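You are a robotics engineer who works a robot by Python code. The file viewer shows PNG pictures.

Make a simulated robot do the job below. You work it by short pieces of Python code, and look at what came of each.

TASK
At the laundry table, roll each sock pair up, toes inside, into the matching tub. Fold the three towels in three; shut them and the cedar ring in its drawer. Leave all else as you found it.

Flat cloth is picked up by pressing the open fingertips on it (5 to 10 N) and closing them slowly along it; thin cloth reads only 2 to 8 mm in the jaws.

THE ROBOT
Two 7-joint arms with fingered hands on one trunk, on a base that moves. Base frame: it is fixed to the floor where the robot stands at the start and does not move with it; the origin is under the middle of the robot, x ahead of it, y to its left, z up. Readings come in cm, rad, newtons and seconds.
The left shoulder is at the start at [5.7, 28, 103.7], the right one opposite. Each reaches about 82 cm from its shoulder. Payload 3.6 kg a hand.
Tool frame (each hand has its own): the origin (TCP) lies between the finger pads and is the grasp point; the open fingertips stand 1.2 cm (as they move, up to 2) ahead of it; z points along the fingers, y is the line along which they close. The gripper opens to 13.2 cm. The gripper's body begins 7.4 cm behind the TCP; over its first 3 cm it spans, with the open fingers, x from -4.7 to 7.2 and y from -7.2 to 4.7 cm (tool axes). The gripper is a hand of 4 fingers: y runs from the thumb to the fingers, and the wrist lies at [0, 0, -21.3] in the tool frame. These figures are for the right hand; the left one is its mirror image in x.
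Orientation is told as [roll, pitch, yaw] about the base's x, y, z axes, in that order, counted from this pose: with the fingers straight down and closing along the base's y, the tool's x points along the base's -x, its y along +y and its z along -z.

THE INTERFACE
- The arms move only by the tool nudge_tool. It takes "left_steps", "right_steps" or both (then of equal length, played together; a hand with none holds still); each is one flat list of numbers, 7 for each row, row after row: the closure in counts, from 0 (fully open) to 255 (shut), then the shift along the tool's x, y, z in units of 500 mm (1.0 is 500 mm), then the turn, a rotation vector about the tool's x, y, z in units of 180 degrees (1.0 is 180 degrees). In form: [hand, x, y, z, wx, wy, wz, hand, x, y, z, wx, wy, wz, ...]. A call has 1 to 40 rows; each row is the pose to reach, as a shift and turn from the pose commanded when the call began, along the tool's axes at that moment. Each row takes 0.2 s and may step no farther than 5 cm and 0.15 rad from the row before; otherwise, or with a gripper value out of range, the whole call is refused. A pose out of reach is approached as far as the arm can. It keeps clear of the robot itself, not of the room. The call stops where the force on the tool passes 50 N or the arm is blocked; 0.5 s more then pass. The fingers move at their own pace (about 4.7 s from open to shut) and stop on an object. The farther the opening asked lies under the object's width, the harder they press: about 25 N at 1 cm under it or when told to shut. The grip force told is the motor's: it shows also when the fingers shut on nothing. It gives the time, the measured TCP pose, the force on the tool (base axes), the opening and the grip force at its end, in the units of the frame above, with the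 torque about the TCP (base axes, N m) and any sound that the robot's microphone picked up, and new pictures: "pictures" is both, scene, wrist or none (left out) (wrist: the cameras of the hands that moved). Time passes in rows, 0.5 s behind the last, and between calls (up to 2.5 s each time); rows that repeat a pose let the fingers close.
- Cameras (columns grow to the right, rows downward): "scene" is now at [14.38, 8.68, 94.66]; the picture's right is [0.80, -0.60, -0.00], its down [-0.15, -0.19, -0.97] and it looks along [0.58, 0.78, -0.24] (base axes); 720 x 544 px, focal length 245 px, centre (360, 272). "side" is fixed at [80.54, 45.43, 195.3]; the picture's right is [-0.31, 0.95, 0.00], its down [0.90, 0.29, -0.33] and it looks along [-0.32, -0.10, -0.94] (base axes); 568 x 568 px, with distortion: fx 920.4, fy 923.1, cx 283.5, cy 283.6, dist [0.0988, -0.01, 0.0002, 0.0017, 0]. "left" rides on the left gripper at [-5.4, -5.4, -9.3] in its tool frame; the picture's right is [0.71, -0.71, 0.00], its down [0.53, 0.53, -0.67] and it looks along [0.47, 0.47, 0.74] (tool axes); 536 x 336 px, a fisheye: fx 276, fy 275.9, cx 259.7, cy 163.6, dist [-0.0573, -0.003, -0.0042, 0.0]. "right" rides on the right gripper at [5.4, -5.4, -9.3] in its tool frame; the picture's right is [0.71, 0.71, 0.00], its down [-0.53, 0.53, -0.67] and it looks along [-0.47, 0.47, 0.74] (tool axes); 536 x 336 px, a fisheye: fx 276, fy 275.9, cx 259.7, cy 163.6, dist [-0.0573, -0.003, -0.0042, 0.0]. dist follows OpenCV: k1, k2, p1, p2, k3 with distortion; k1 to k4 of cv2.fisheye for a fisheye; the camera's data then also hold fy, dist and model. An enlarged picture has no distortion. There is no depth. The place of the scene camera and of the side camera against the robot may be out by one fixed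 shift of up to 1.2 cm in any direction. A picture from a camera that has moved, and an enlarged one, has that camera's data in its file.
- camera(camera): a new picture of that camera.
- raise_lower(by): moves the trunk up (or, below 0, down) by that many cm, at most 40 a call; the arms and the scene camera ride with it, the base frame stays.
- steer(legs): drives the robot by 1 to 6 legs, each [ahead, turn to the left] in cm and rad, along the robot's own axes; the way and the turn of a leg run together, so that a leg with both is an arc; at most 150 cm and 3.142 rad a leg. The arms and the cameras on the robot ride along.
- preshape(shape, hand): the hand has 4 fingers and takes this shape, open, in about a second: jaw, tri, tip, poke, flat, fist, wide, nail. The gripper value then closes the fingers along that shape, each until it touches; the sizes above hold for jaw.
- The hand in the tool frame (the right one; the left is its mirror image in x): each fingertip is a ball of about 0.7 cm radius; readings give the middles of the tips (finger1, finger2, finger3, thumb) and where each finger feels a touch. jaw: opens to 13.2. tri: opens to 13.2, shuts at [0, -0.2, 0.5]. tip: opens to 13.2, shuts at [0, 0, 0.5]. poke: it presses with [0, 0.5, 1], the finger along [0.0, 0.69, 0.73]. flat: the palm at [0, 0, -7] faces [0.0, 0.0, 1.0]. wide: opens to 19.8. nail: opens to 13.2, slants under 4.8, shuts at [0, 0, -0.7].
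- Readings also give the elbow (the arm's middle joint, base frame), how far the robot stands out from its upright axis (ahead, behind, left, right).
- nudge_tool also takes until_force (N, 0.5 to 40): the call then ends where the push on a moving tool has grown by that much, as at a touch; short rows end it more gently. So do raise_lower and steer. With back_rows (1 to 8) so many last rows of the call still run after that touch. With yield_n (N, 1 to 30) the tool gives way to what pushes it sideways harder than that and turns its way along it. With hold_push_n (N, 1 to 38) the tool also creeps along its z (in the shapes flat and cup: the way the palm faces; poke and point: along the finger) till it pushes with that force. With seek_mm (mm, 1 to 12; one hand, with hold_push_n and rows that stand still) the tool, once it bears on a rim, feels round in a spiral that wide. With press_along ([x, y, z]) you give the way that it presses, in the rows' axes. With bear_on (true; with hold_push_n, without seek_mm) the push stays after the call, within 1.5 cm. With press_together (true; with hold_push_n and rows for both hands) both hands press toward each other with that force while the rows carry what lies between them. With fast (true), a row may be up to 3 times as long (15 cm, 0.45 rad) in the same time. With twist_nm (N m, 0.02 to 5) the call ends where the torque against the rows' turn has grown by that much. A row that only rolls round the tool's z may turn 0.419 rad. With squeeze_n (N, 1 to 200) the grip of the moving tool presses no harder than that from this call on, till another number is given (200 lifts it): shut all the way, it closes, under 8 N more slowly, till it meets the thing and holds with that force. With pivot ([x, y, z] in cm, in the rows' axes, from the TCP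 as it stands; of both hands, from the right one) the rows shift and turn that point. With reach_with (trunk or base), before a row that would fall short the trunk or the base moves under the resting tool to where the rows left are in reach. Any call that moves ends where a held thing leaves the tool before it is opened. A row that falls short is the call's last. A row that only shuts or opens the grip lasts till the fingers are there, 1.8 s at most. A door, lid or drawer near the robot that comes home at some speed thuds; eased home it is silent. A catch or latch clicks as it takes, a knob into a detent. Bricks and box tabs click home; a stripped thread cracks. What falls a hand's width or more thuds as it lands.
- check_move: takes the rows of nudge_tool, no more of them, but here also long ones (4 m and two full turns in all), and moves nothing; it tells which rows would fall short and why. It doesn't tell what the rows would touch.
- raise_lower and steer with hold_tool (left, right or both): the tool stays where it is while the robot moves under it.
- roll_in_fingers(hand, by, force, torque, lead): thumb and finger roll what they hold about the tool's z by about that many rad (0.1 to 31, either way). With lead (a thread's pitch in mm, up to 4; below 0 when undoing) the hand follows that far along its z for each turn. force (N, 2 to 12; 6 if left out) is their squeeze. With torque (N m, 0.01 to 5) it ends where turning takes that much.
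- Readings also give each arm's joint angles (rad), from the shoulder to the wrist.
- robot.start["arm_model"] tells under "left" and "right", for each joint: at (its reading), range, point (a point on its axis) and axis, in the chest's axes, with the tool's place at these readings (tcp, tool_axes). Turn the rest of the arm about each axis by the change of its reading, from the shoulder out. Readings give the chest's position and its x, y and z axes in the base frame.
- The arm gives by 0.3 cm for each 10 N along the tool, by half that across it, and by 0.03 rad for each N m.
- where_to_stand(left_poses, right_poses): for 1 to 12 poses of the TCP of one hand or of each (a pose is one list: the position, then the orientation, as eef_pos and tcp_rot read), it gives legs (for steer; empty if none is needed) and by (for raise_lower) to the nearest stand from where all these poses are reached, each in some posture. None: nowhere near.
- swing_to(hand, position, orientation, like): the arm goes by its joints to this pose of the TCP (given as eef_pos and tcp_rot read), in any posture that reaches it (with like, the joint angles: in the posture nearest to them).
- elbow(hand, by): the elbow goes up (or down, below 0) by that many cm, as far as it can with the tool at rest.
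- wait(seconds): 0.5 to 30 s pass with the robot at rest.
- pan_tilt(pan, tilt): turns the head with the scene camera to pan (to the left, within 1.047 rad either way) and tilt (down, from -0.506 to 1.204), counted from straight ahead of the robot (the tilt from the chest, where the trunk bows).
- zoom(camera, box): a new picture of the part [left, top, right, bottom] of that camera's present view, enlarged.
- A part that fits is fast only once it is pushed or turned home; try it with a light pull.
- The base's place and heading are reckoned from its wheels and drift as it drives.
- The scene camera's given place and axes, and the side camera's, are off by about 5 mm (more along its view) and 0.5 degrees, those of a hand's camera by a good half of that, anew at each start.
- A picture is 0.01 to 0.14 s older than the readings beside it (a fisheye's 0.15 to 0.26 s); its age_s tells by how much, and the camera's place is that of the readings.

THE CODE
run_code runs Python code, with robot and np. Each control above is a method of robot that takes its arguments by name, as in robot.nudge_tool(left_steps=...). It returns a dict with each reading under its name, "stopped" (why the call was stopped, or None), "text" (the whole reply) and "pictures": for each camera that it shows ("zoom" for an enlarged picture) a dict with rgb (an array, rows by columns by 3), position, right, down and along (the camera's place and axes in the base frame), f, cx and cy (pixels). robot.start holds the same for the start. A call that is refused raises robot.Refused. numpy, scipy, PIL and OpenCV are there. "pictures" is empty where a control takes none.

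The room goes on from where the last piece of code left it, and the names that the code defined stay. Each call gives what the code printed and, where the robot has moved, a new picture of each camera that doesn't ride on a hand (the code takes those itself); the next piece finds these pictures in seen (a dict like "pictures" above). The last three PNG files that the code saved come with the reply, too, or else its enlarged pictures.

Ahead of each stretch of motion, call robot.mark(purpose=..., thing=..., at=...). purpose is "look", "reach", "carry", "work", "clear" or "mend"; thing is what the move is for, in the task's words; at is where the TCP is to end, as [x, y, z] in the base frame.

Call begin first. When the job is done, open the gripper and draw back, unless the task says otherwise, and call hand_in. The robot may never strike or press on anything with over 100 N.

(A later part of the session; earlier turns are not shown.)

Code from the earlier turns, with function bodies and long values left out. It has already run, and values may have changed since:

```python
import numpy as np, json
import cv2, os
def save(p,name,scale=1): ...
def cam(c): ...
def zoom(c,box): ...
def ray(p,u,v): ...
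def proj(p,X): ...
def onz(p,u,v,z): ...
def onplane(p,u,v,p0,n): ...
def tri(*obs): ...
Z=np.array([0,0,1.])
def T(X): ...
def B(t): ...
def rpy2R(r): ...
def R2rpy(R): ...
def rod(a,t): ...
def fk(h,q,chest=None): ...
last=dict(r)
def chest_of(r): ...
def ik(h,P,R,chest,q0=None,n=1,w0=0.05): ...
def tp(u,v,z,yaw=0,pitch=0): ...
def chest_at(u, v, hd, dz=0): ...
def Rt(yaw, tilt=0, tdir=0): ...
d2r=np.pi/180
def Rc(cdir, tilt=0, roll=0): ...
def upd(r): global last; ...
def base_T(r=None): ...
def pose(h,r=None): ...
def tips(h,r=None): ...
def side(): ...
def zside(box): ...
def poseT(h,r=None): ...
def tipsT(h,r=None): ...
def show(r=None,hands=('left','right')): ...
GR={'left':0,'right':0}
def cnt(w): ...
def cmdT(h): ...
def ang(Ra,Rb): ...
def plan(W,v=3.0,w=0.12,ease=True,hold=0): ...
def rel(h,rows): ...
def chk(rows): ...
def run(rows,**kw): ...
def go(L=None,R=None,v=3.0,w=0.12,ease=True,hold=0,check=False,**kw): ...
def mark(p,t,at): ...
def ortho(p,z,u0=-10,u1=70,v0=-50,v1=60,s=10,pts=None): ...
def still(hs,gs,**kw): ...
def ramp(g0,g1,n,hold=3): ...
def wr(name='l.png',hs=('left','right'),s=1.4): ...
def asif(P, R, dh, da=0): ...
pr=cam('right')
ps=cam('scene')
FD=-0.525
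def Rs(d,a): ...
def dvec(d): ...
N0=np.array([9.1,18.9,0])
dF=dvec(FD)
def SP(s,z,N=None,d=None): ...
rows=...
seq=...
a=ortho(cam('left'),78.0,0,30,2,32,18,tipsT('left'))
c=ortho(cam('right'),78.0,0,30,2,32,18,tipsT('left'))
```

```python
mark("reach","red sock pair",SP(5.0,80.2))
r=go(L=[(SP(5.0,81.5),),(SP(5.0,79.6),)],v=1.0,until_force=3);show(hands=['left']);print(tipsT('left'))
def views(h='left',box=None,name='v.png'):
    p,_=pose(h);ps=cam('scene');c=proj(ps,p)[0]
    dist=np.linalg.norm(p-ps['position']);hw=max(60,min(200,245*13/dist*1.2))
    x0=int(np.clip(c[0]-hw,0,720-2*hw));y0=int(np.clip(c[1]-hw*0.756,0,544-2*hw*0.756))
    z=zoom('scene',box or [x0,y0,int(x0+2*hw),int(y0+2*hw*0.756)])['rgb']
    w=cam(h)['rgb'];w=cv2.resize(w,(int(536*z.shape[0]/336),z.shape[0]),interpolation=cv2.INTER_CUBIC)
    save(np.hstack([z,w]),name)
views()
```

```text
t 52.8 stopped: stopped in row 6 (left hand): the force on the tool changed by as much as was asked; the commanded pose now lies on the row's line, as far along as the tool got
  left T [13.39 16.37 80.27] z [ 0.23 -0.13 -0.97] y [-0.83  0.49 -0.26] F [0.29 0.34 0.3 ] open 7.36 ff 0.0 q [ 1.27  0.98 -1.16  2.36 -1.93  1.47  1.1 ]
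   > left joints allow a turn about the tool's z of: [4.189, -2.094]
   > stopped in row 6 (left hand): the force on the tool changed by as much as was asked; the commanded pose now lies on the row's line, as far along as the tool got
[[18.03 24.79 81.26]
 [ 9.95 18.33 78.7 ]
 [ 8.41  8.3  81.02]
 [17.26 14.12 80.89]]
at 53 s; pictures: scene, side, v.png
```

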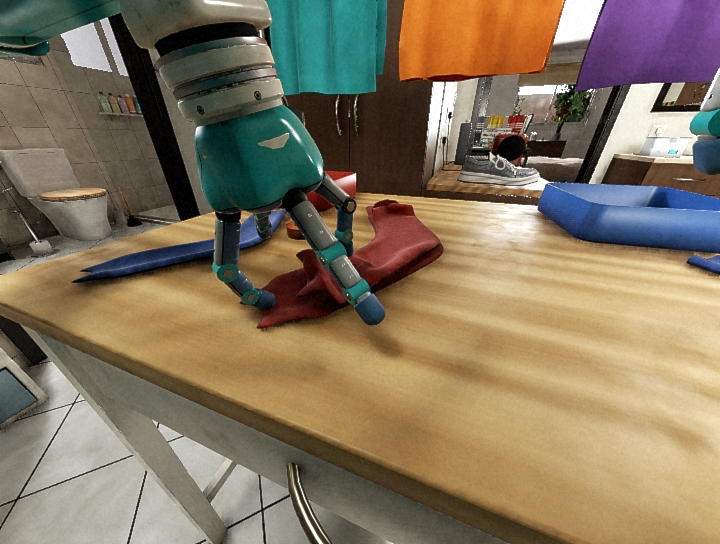

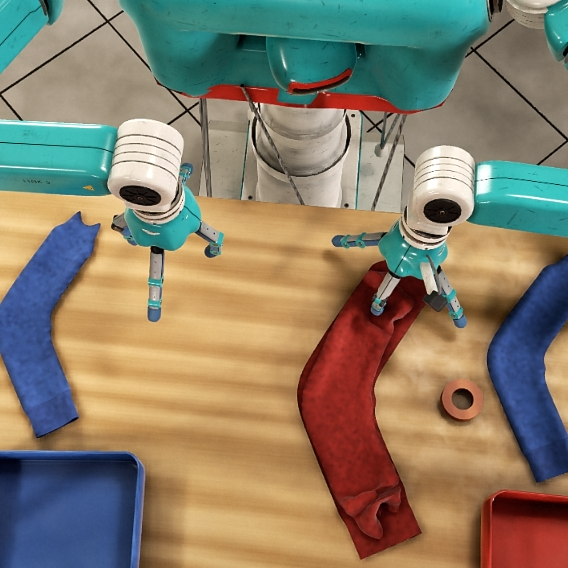

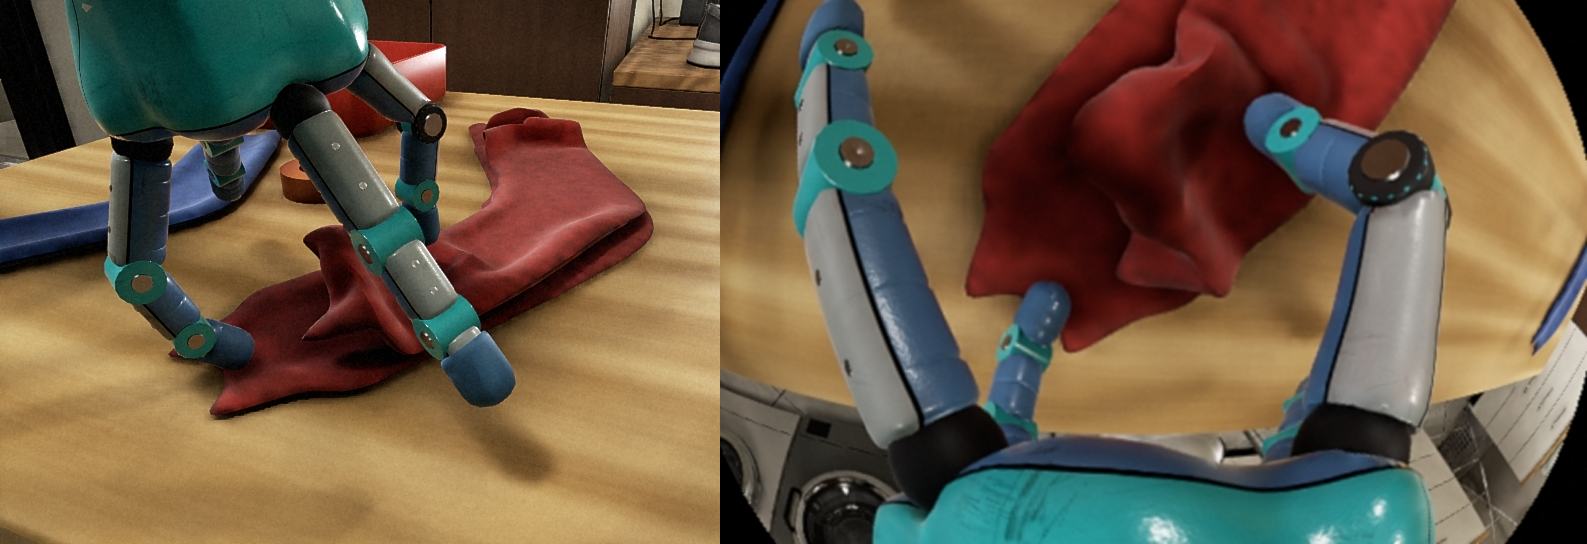

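```python
def tcp_from_tip(tip,R,w,sgn=1): return np.array(tip)-R@np.array([0,sgn*(w/2+0.62),0.48])
rows=[]
n=15
for i in range(1,n+1):
    t=i/n;w=7.4+(0.8-7.4)*t;a=-15+12*t;R=Rs(FD,a)
    tip=SP(1.05+4.6*t,78.5)
    rows.append((tcp_from_tip(tip,R,w),R,cnt(w)))
rows+=[(rows[-1][0],rows[-1][1],255)]*2
mark("work","red sock pair",rows[-1][0])
r=run({'left':rows},squeeze_n=8);show(hands=['left']);print(tipsT('left'),r['left_fingertips'])
views()
```

```text
t 57.7 stopped: None
  left T [14.95 15.52 79.28] z [ 0.05 -0.03 -1.  ] y [-0.87  0.49 -0.06] F [ 1.52 -0.97  7.4 ] open 0.0 ff 7.5 q [ 1.33  0.87 -1.19  2.13 -1.74  1.55  0.99]
   > left joints allow a turn about the tool's z of: [4.014, -2.094]
[[19.24 22.98 79.42]
 [14.39 15.85 78.54]
 [10.74  8.04 79.45]
 [15.62 15.13 78.89]] [[-8.6, -0.04, -0.14], [-0.01, 0.69, 0.7], [8.59, -0.06, -0.17], [0.01, -0.75, 0.43]]
at 58 s; pictures: scene, side, v.png
```

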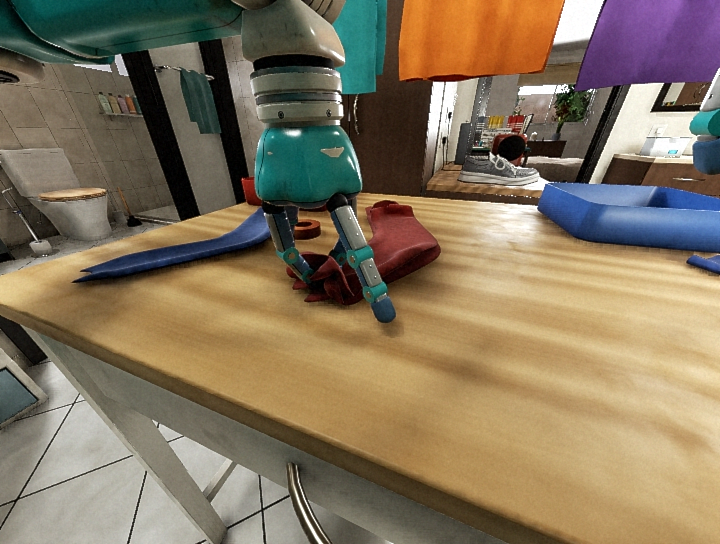

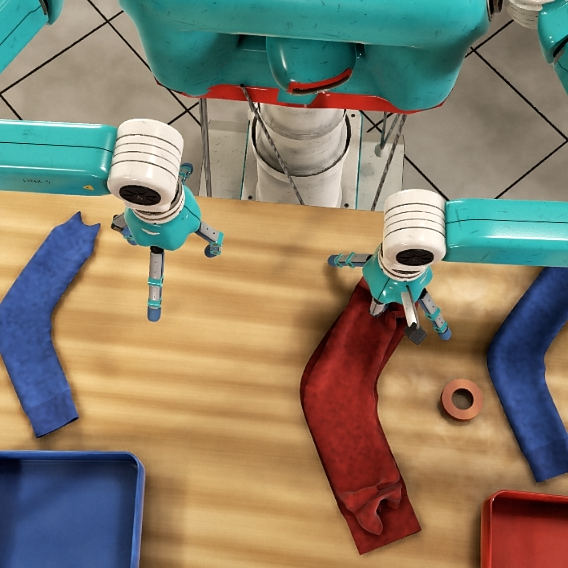

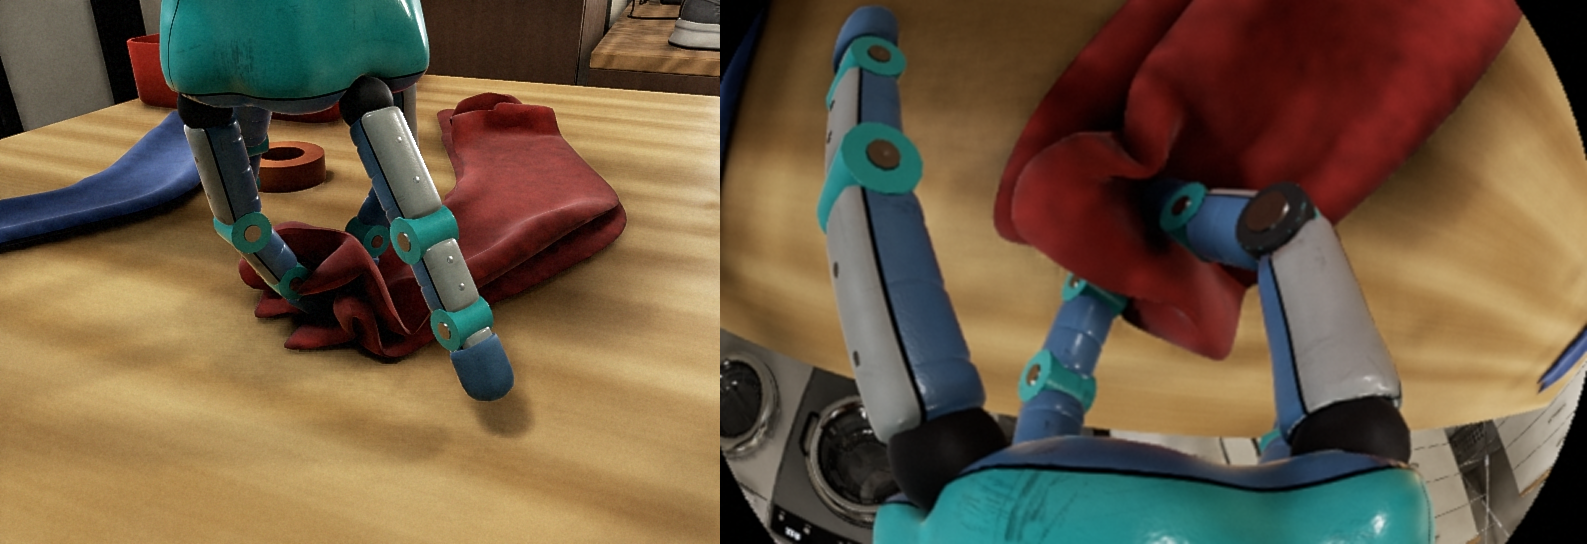

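```python
mark("work","red sock pair",SP(10.3,84.2))
r=go(L=[(SP(7.4,82),Rs(FD,10)),(SP(10.3,84.2),Rs(FD,28))],v=1.2,w=0.09);show(hands=['left'])
views()
```

```text
t 59.8 stopped: None
  left T [17.94 13.77 84.11] z [-0.41  0.23 -0.88] y [-0.76  0.44  0.48] F [ 0.22 -0.36  0.1 ] open 0.0 ff 8.1 q [ 1.67  0.6  -1.45  1.46 -1.15  1.8   0.67]
   > left joints allow a turn about the tool's z of: [3.665, -2.967]
at 60 s; pictures: scene, side, v.png
```

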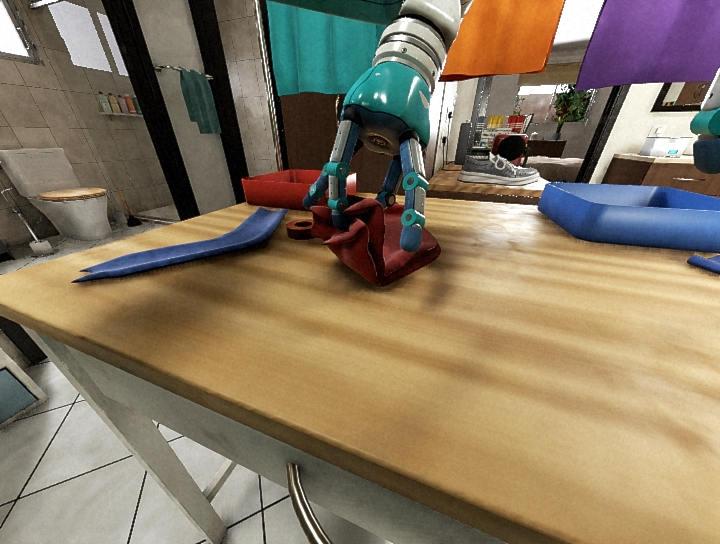

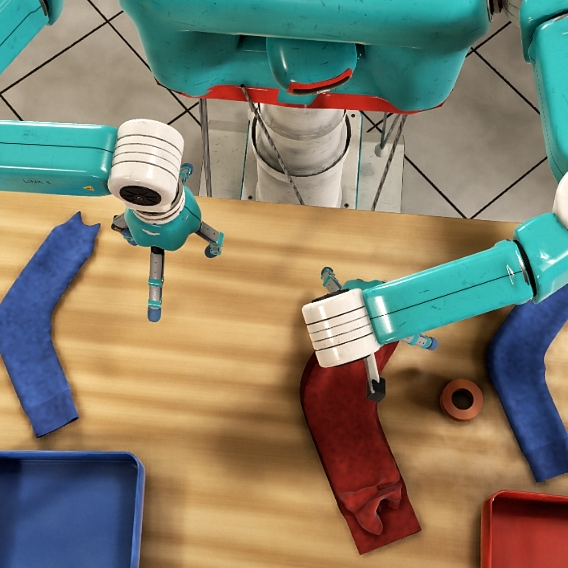

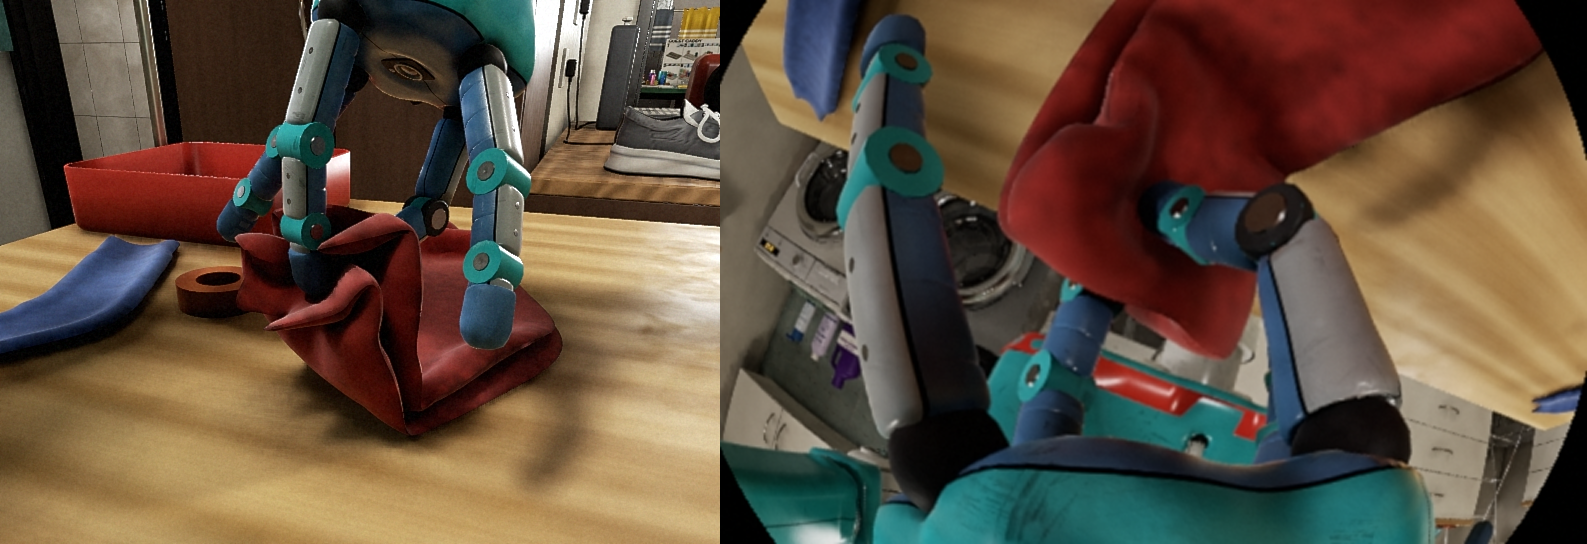

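```python
mark("work","red sock pair",SP(15.3,81.6))
r=go(L=[(SP(13.6,83.6),Rs(FD,42)),(SP(15.3,81.6),Rs(FD,50))],v=1.2,w=0.09);show(hands=['left'])
views()
```

```text
t 61.6 stopped: None
  left T [21.9  11.53 82.55] z [-0.63  0.37 -0.69] y [-0.59  0.34  0.73] F [-0.05 -0.19  0.6 ] open 0.0 ff 7.8 q [ 1.82  0.11 -2.1   0.62 -0.67  2.01  0.15]
   > left hand out of reach, approached as far as the arm can: row 6 (row 6: joint 6 at its end (1 is at the shoulder); short by 0.5 cm and 0.035 rad)
   > left joints allow a turn about the tool's z of: [3.142, -1.571]
at 62 s; pictures: scene, side, v.png
```

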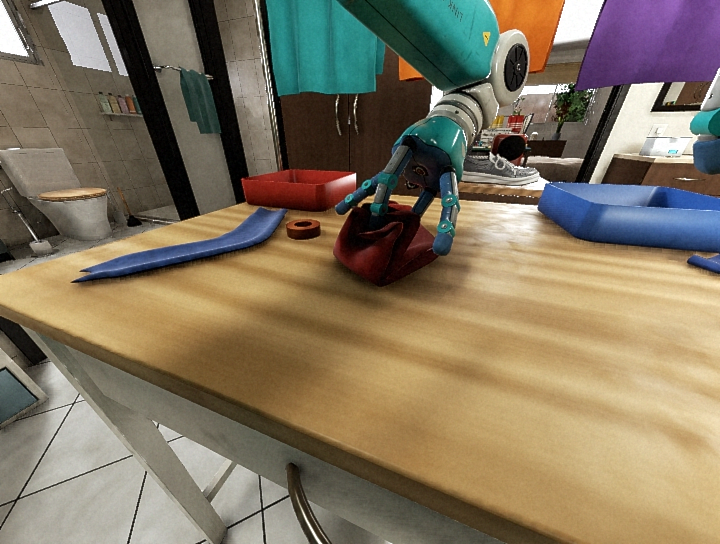

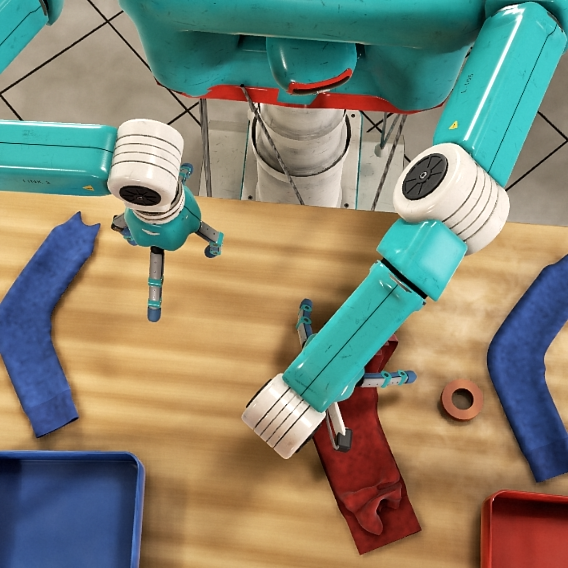

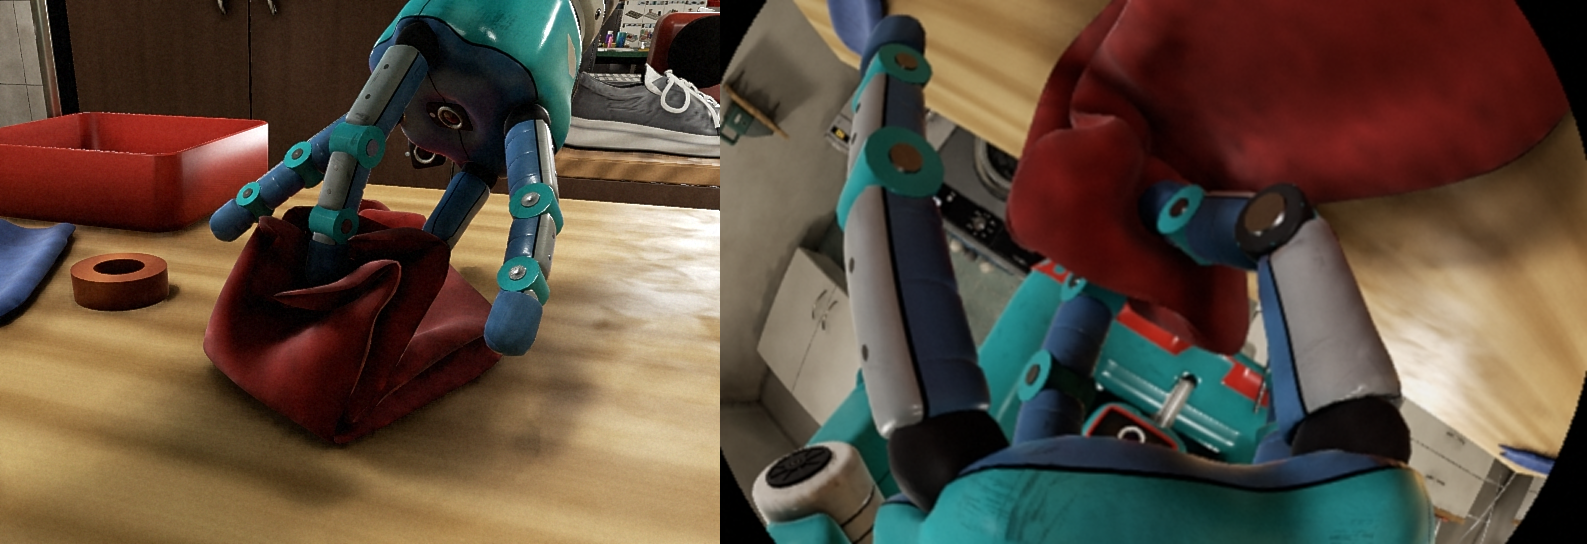

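```python
mark("work","red sock pair",SP(15.4,80.7))
rows=go(L=[(SP(15.4,80.7),Rs(FD,37)),(SP(15.9,81.2),Rs(FD,33),cnt(2.2)),(SP(17.3,82.3),Rs(FD,25),cnt(3.4)),(SP(17,86),Rs(FD,8),cnt(5)),(SP(13.5,87),Rs(FD,-10),cnt(6))],v=1.3,w=0.09,check=True)
r=run(rows);show(hands=['left'])
views()
save(ortho(cam('left'),79.5,5,35,-2,28,18,tipsT('left')),'o1.png')
```

```text
16 rows: every row is in reach
left fingertips at the last pose, as now bent (base frame): [[49.7, 53.3, 86.9], [46.7, 45.6, 86.2], [45.1, 38.1, 86.6], [48.0, 45.2, 86.6]]
t 65.4 stopped: None
  left T [20.76 12.13 87.05] z [ 0.15 -0.09 -0.98] y [-0.85  0.49 -0.17] F [ 0.01 -0.41 -0.5 ] open 5.9 ff 0.1 q [ 2.33  0.76 -2.17  1.96 -1.09  0.73  0.73]
   > left joints allow a turn about the tool's z of: [3.84, -2.793]
at 65 s; pictures: scene, side, v.png, o1.png
```

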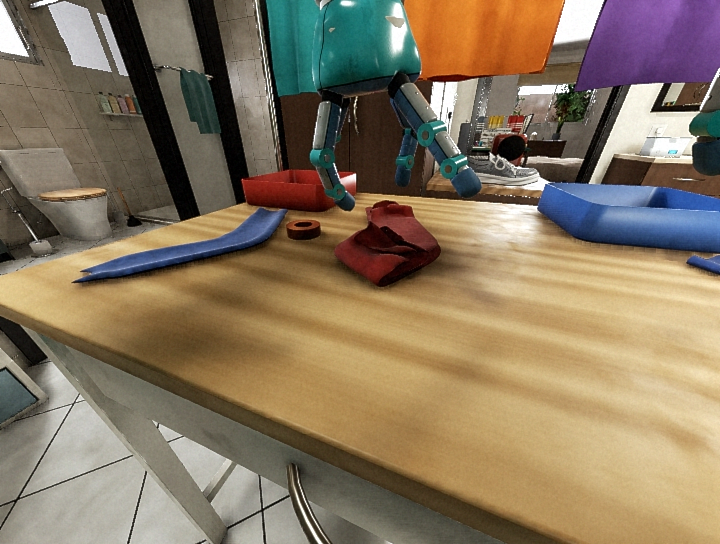

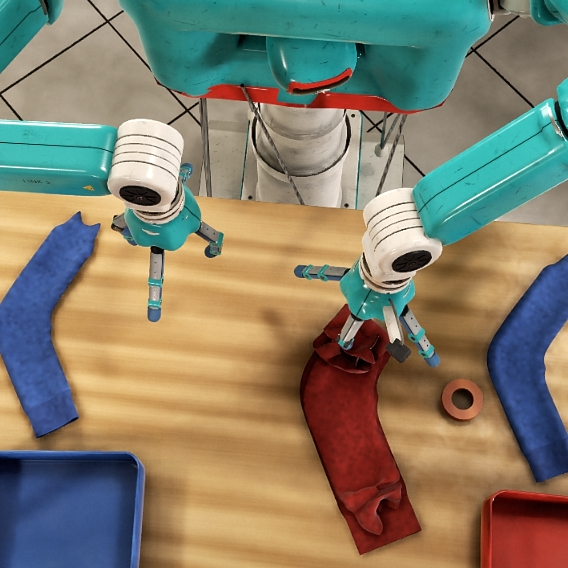

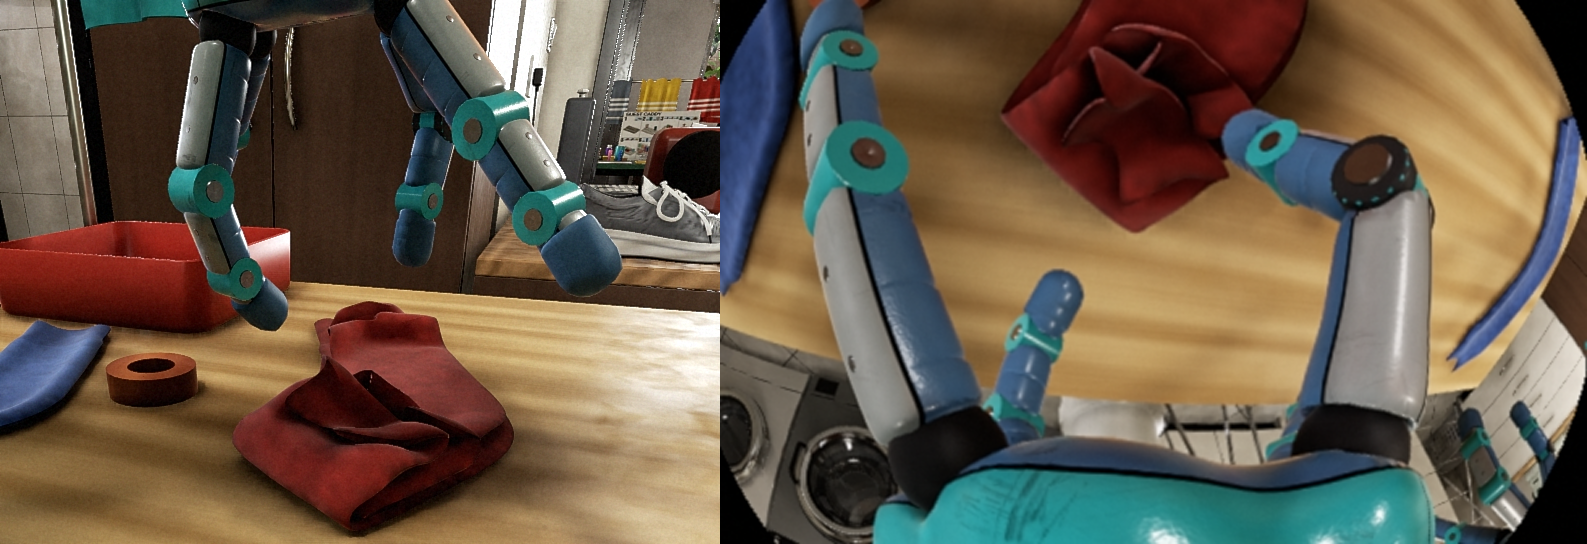

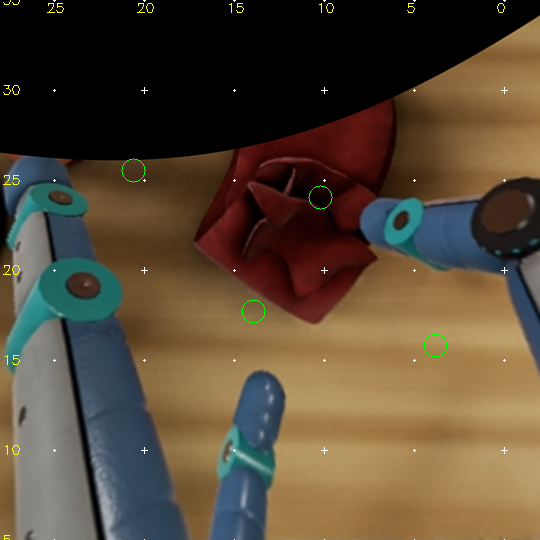

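```python
F2=np.array([19.2,13.6,0]);d2=-0.55;D2v=dvec(d2)
R=Rs(d2,-22);P=tcp_from_tip(SP(-1.3,78.3,F2,D2v),R,7.2)
mark("reach","red sock pair",P)
rows=go(L=[(P+[0,0,3.5],R,cnt(7.2)),(P+[0,0,0.6],)],v=1.6,check=True)
r=run(rows)
r=go(L=[(P+[0,0,-0.5],)],v=0.6,until_force=2.5);show(hands=['left']);print(tipsT('left'))
views()
```

```text
5 rows: every row is in reach
left fingertips at the last pose, as now bent (base frame): [[50.4, 55.1, 81.8], [44.7, 46.8, 79.0], [44.4, 36.7, 81.7], [51.2, 44.6, 81.7]]
t 68.0 stopped: stopped in row 2 (left hand): the force on the tool changed by as much as was asked; the commanded pose now lies on the row's line, as far along as the tool got
  left T [21.24 12.37 80.57] z [ 0.32 -0.19 -0.93] y [-0.79  0.49 -0.37] F [-0.06  0.63  0.2 ] open 7.1 ff 0.0 q [ 2.19  0.75 -2.22  2.1  -1.84  0.54  1.33]
   > left_touch: [-, [-0.03, 4.29, 1.22], -, -]
   > left joints allow a turn about the tool's z of: [4.887, -1.745]
   > stopped in row 2 (left hand): the force on the tool changed by as much as was asked; the commanded pose now lies on the row's line, as far along as the tool got
[[26.04 20.82 81.5 ]
 [18.1  14.27 78.46]
 [15.96  4.26 81.39]
 [24.73 10.28 81.64]]
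at 68 s; pictures: scene, side, v.png
```

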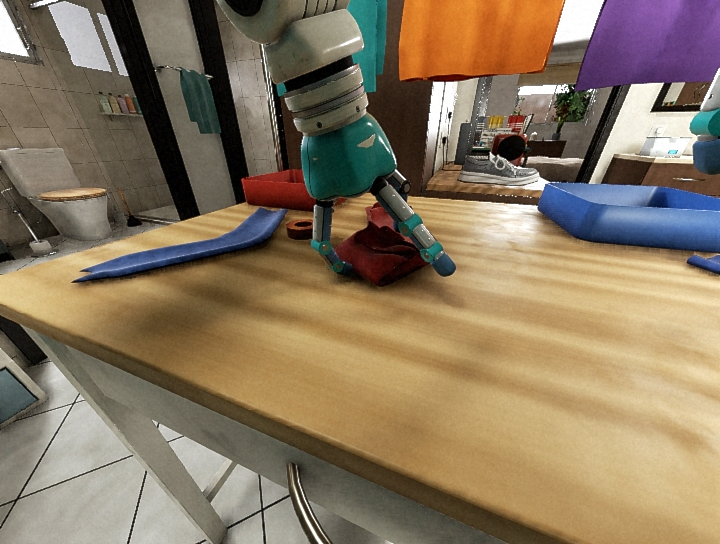

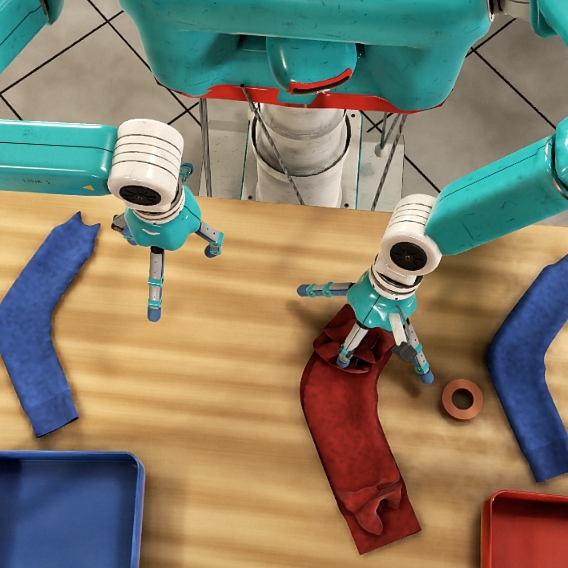

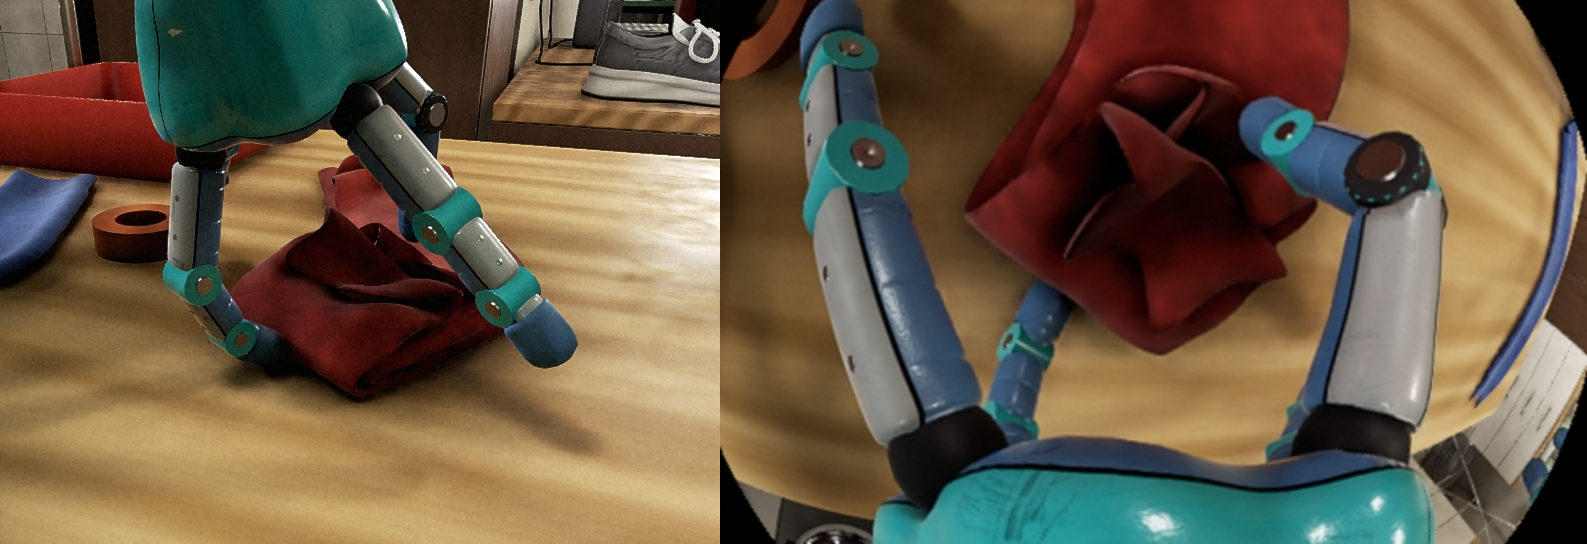

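```python
def scoop_rows(F,d,keys,n,Rf=None,sgn=1):
    # keys: (t, s of rear tip, z of rear tip, opening, tilt)
    k=np.array(keys,float);rows=[]
    for i in range(1,n+1):
        t=i/n;s,z,w,a=[np.interp(t,k[:,0],k[:,j]) for j in (1,2,3,4)]
        R=(Rf or Rs)(d,a);rows.append((tcp_from_tip(SP(s,z,F,dvec(d)),R,w,sgn),R,cnt(w)))
    return rows
rows=scoop_rows(F2,d2,[(0,-1.3,78.5,7.1,-22),(0.55,1.7,78.55,4.0,-17),(1,3.6,79.4,1.3,-7)],13)
rows+=[rows[-1]]
mark("work","red sock pair",rows[-1][0])
r=run({'left':rows},squeeze_n=8);show(hands=['left']);print(tipsT('left'))
views()
```

```text
t 71.2 stopped: None
  left T [23.28 11.09 80.01] z [ 0.1  -0.07 -0.99] y [-0.85  0.52 -0.12] F [-0.25  0.26  0.  ] open 1.98 ff 7.8 q [ 2.07  0.67 -2.07  1.79 -1.24  0.8   0.74]
   > left joints allow a turn about the tool's z of: [3.665, -2.793]
[[27.27 17.45 79.59]
 [22.41 11.58 79.62]
 [19.43  4.65 79.62]
 [24.42 10.38 79.86]]
at 71 s; pictures: scene, side, v.png
```

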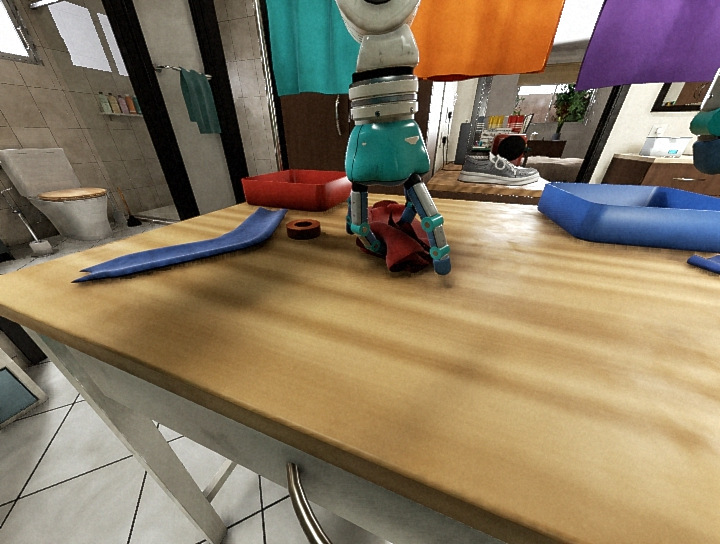

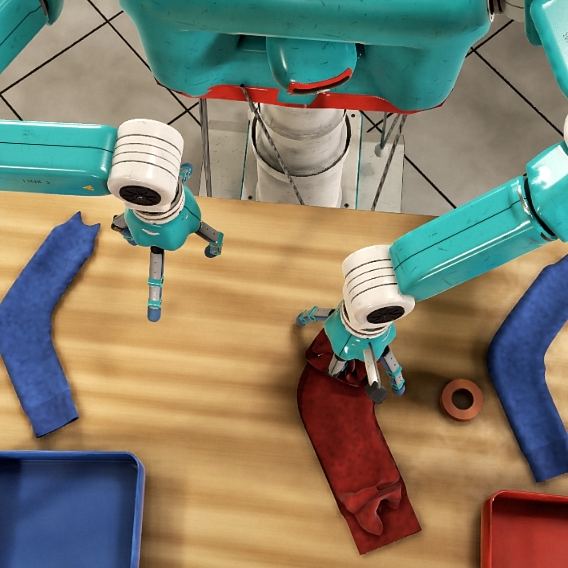

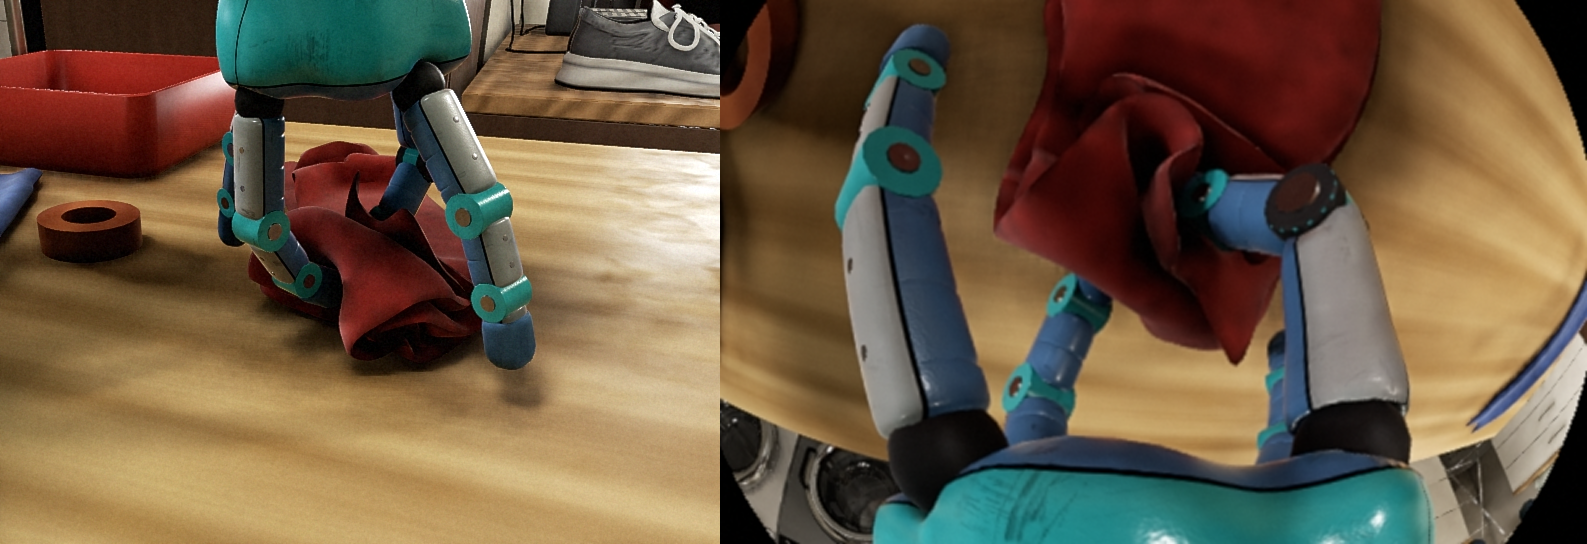

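```python
mark("work","red sock pair",[16,10.3,82.8])
rows=go(L=[([19,10.6,80.7],Rs(-0.38,-3)),([14.2,9.8,81.0],Rs(-0.15,6)),([14.6,9.9,82.3],Rs(-0.02,22)),([16.2,10.1,82.9],Rs(0.05,36))],v=1.6,w=0.09,check=True)
print(chk({'left':rows['left']+[(np.array([18.6,10.6,82.2]),Rs(0.15,54),GR['left'])]}))
r=run(rows);show(hands=['left'])
views()
```

```text
14 rows: every row is in reach
left fingertips at the last pose, as now bent (base frame): [[41.1, 49.6, 82.5], [42.4, 42.2, 83.2], [45.1, 35.2, 82.5], [44.1, 42.7, 81.9]]
every row is in reach
left fingertips at the last pose, as now bent (base frame): [[42.5, 50.3, 81.9], [44.8, 43.1, 82.8], [48.0, 36.4, 81.9], [46.0, 43.6, 81.0]]
t 74.5 stopped: None
  left T [16.2  10.09 82.91] z [-0.59 -0.03 -0.81] y [-0.81 -0.04  0.59] F [ 0.05 -0.22  1.1 ] open 1.12 ff 1.1 q [ 1.91  0.56 -1.94  1.39 -0.57  1.43  0.88]
   > left joints allow a turn about the tool's z of: [4.189, -2.443]
at 75 s; pictures: scene, side, v.png
```

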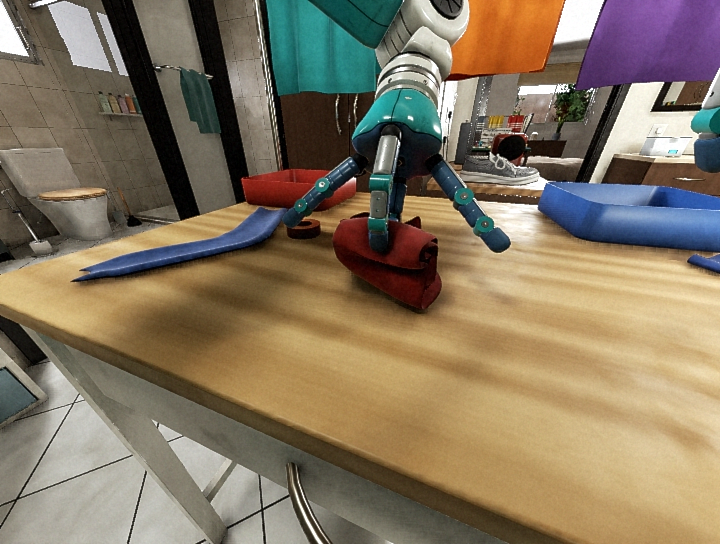

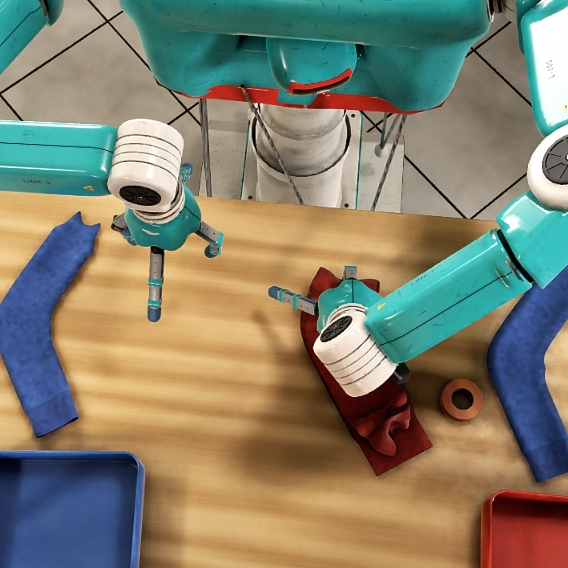

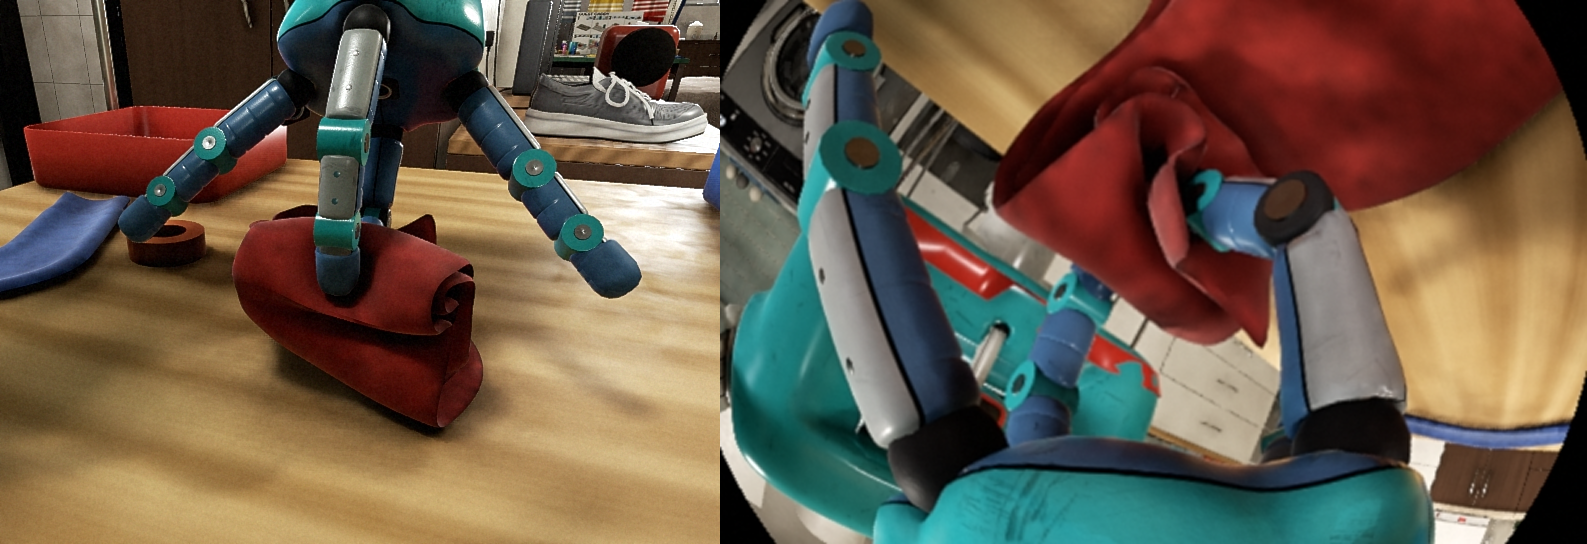

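```python
z=zoom('scene',[325,205,465,320]);save(z,'z1.png',1.4)
z=zoom('left',[150,10,370,230]);save(z,'z2.png',1.5)
z=zoom('right',[220,130,536,336]);save(z,'z3.png',1.5)
```

```text
at 78 s; pictures: z1.png, z2.png, z3.png
```

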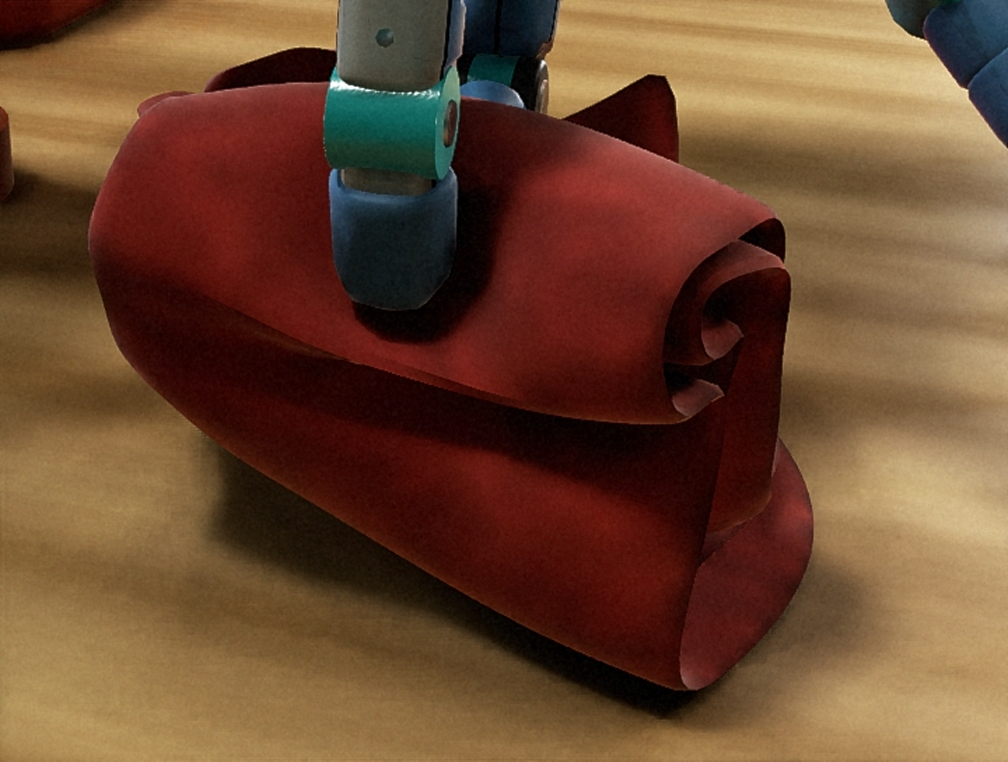

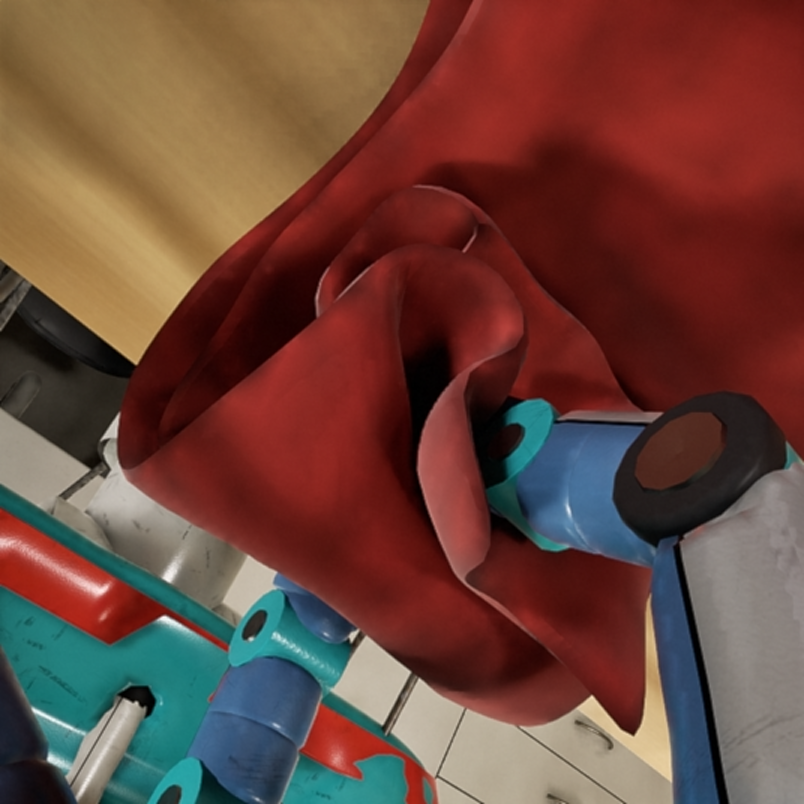

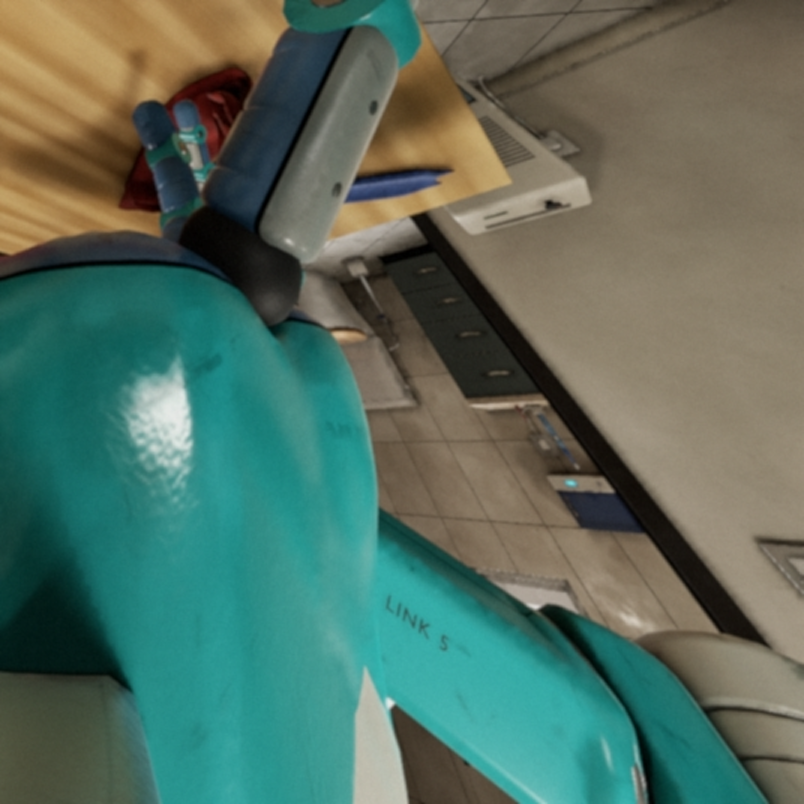

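```python
mark("work","red sock pair",[19.2,11.3,81.2])
d3=0.28;e=dvec(d3);Pp=np.array([19.2,11.3,0])
rows=go(L=[([18.3,10.9,82.4],Rs(0.2,50),cnt(0.9)),(Pp+[0,0,81.4],Rs(d3,52)),(Pp+0.3*e+[0,0,81.3],Rs(d3,42),cnt(1.6)),(Pp+1.2*e+[0,0,81.9],Rs(d3,34),cnt(2.8)),(Pp+2.6*e+[0,0,83.0],Rs(d3,24),cnt(4)),(Pp+2.2*e+[0,0,86.3],Rs(d3,8),cnt(5.3)),(Pp-1.5*e+[0,0,87],Rs(d3+0.1,-10),cnt(6.5))],v=1.3,w=0.09,check=True)
r=run(rows);show(hands=['left'])
views()
a=ortho(cam('left'),79.5,5,42,-2,30,16,tipsT('left'));c=ortho(side(),79.5,5,42,-2,30,16,tipsT('left'))
save(np.hstack([a,c]),'o1.png')
```

```text
19 rows: every row is in reach
left fingertips at the last pose, as now bent (base frame): [[39.1, 51.3, 87.7], [43.8, 42.9, 86.1], [49.9, 35.8, 87.6], [45.8, 44.3, 86.6]]
t 82.6 stopped: None
  left T [17.83 10.94 86.96] z [ 0.17  0.07 -0.98] y [-0.91 -0.37 -0.18] F [ 0.31  0.03 -0.4 ] open 6.46 ff 0.0 q [ 2.48  0.57 -2.25  1.99 -1.02  0.74  1.74]
   > left joints allow a turn about the tool's z of: [4.887, -1.745]
at 83 s; pictures: scene, side, v.png, o1.png
```

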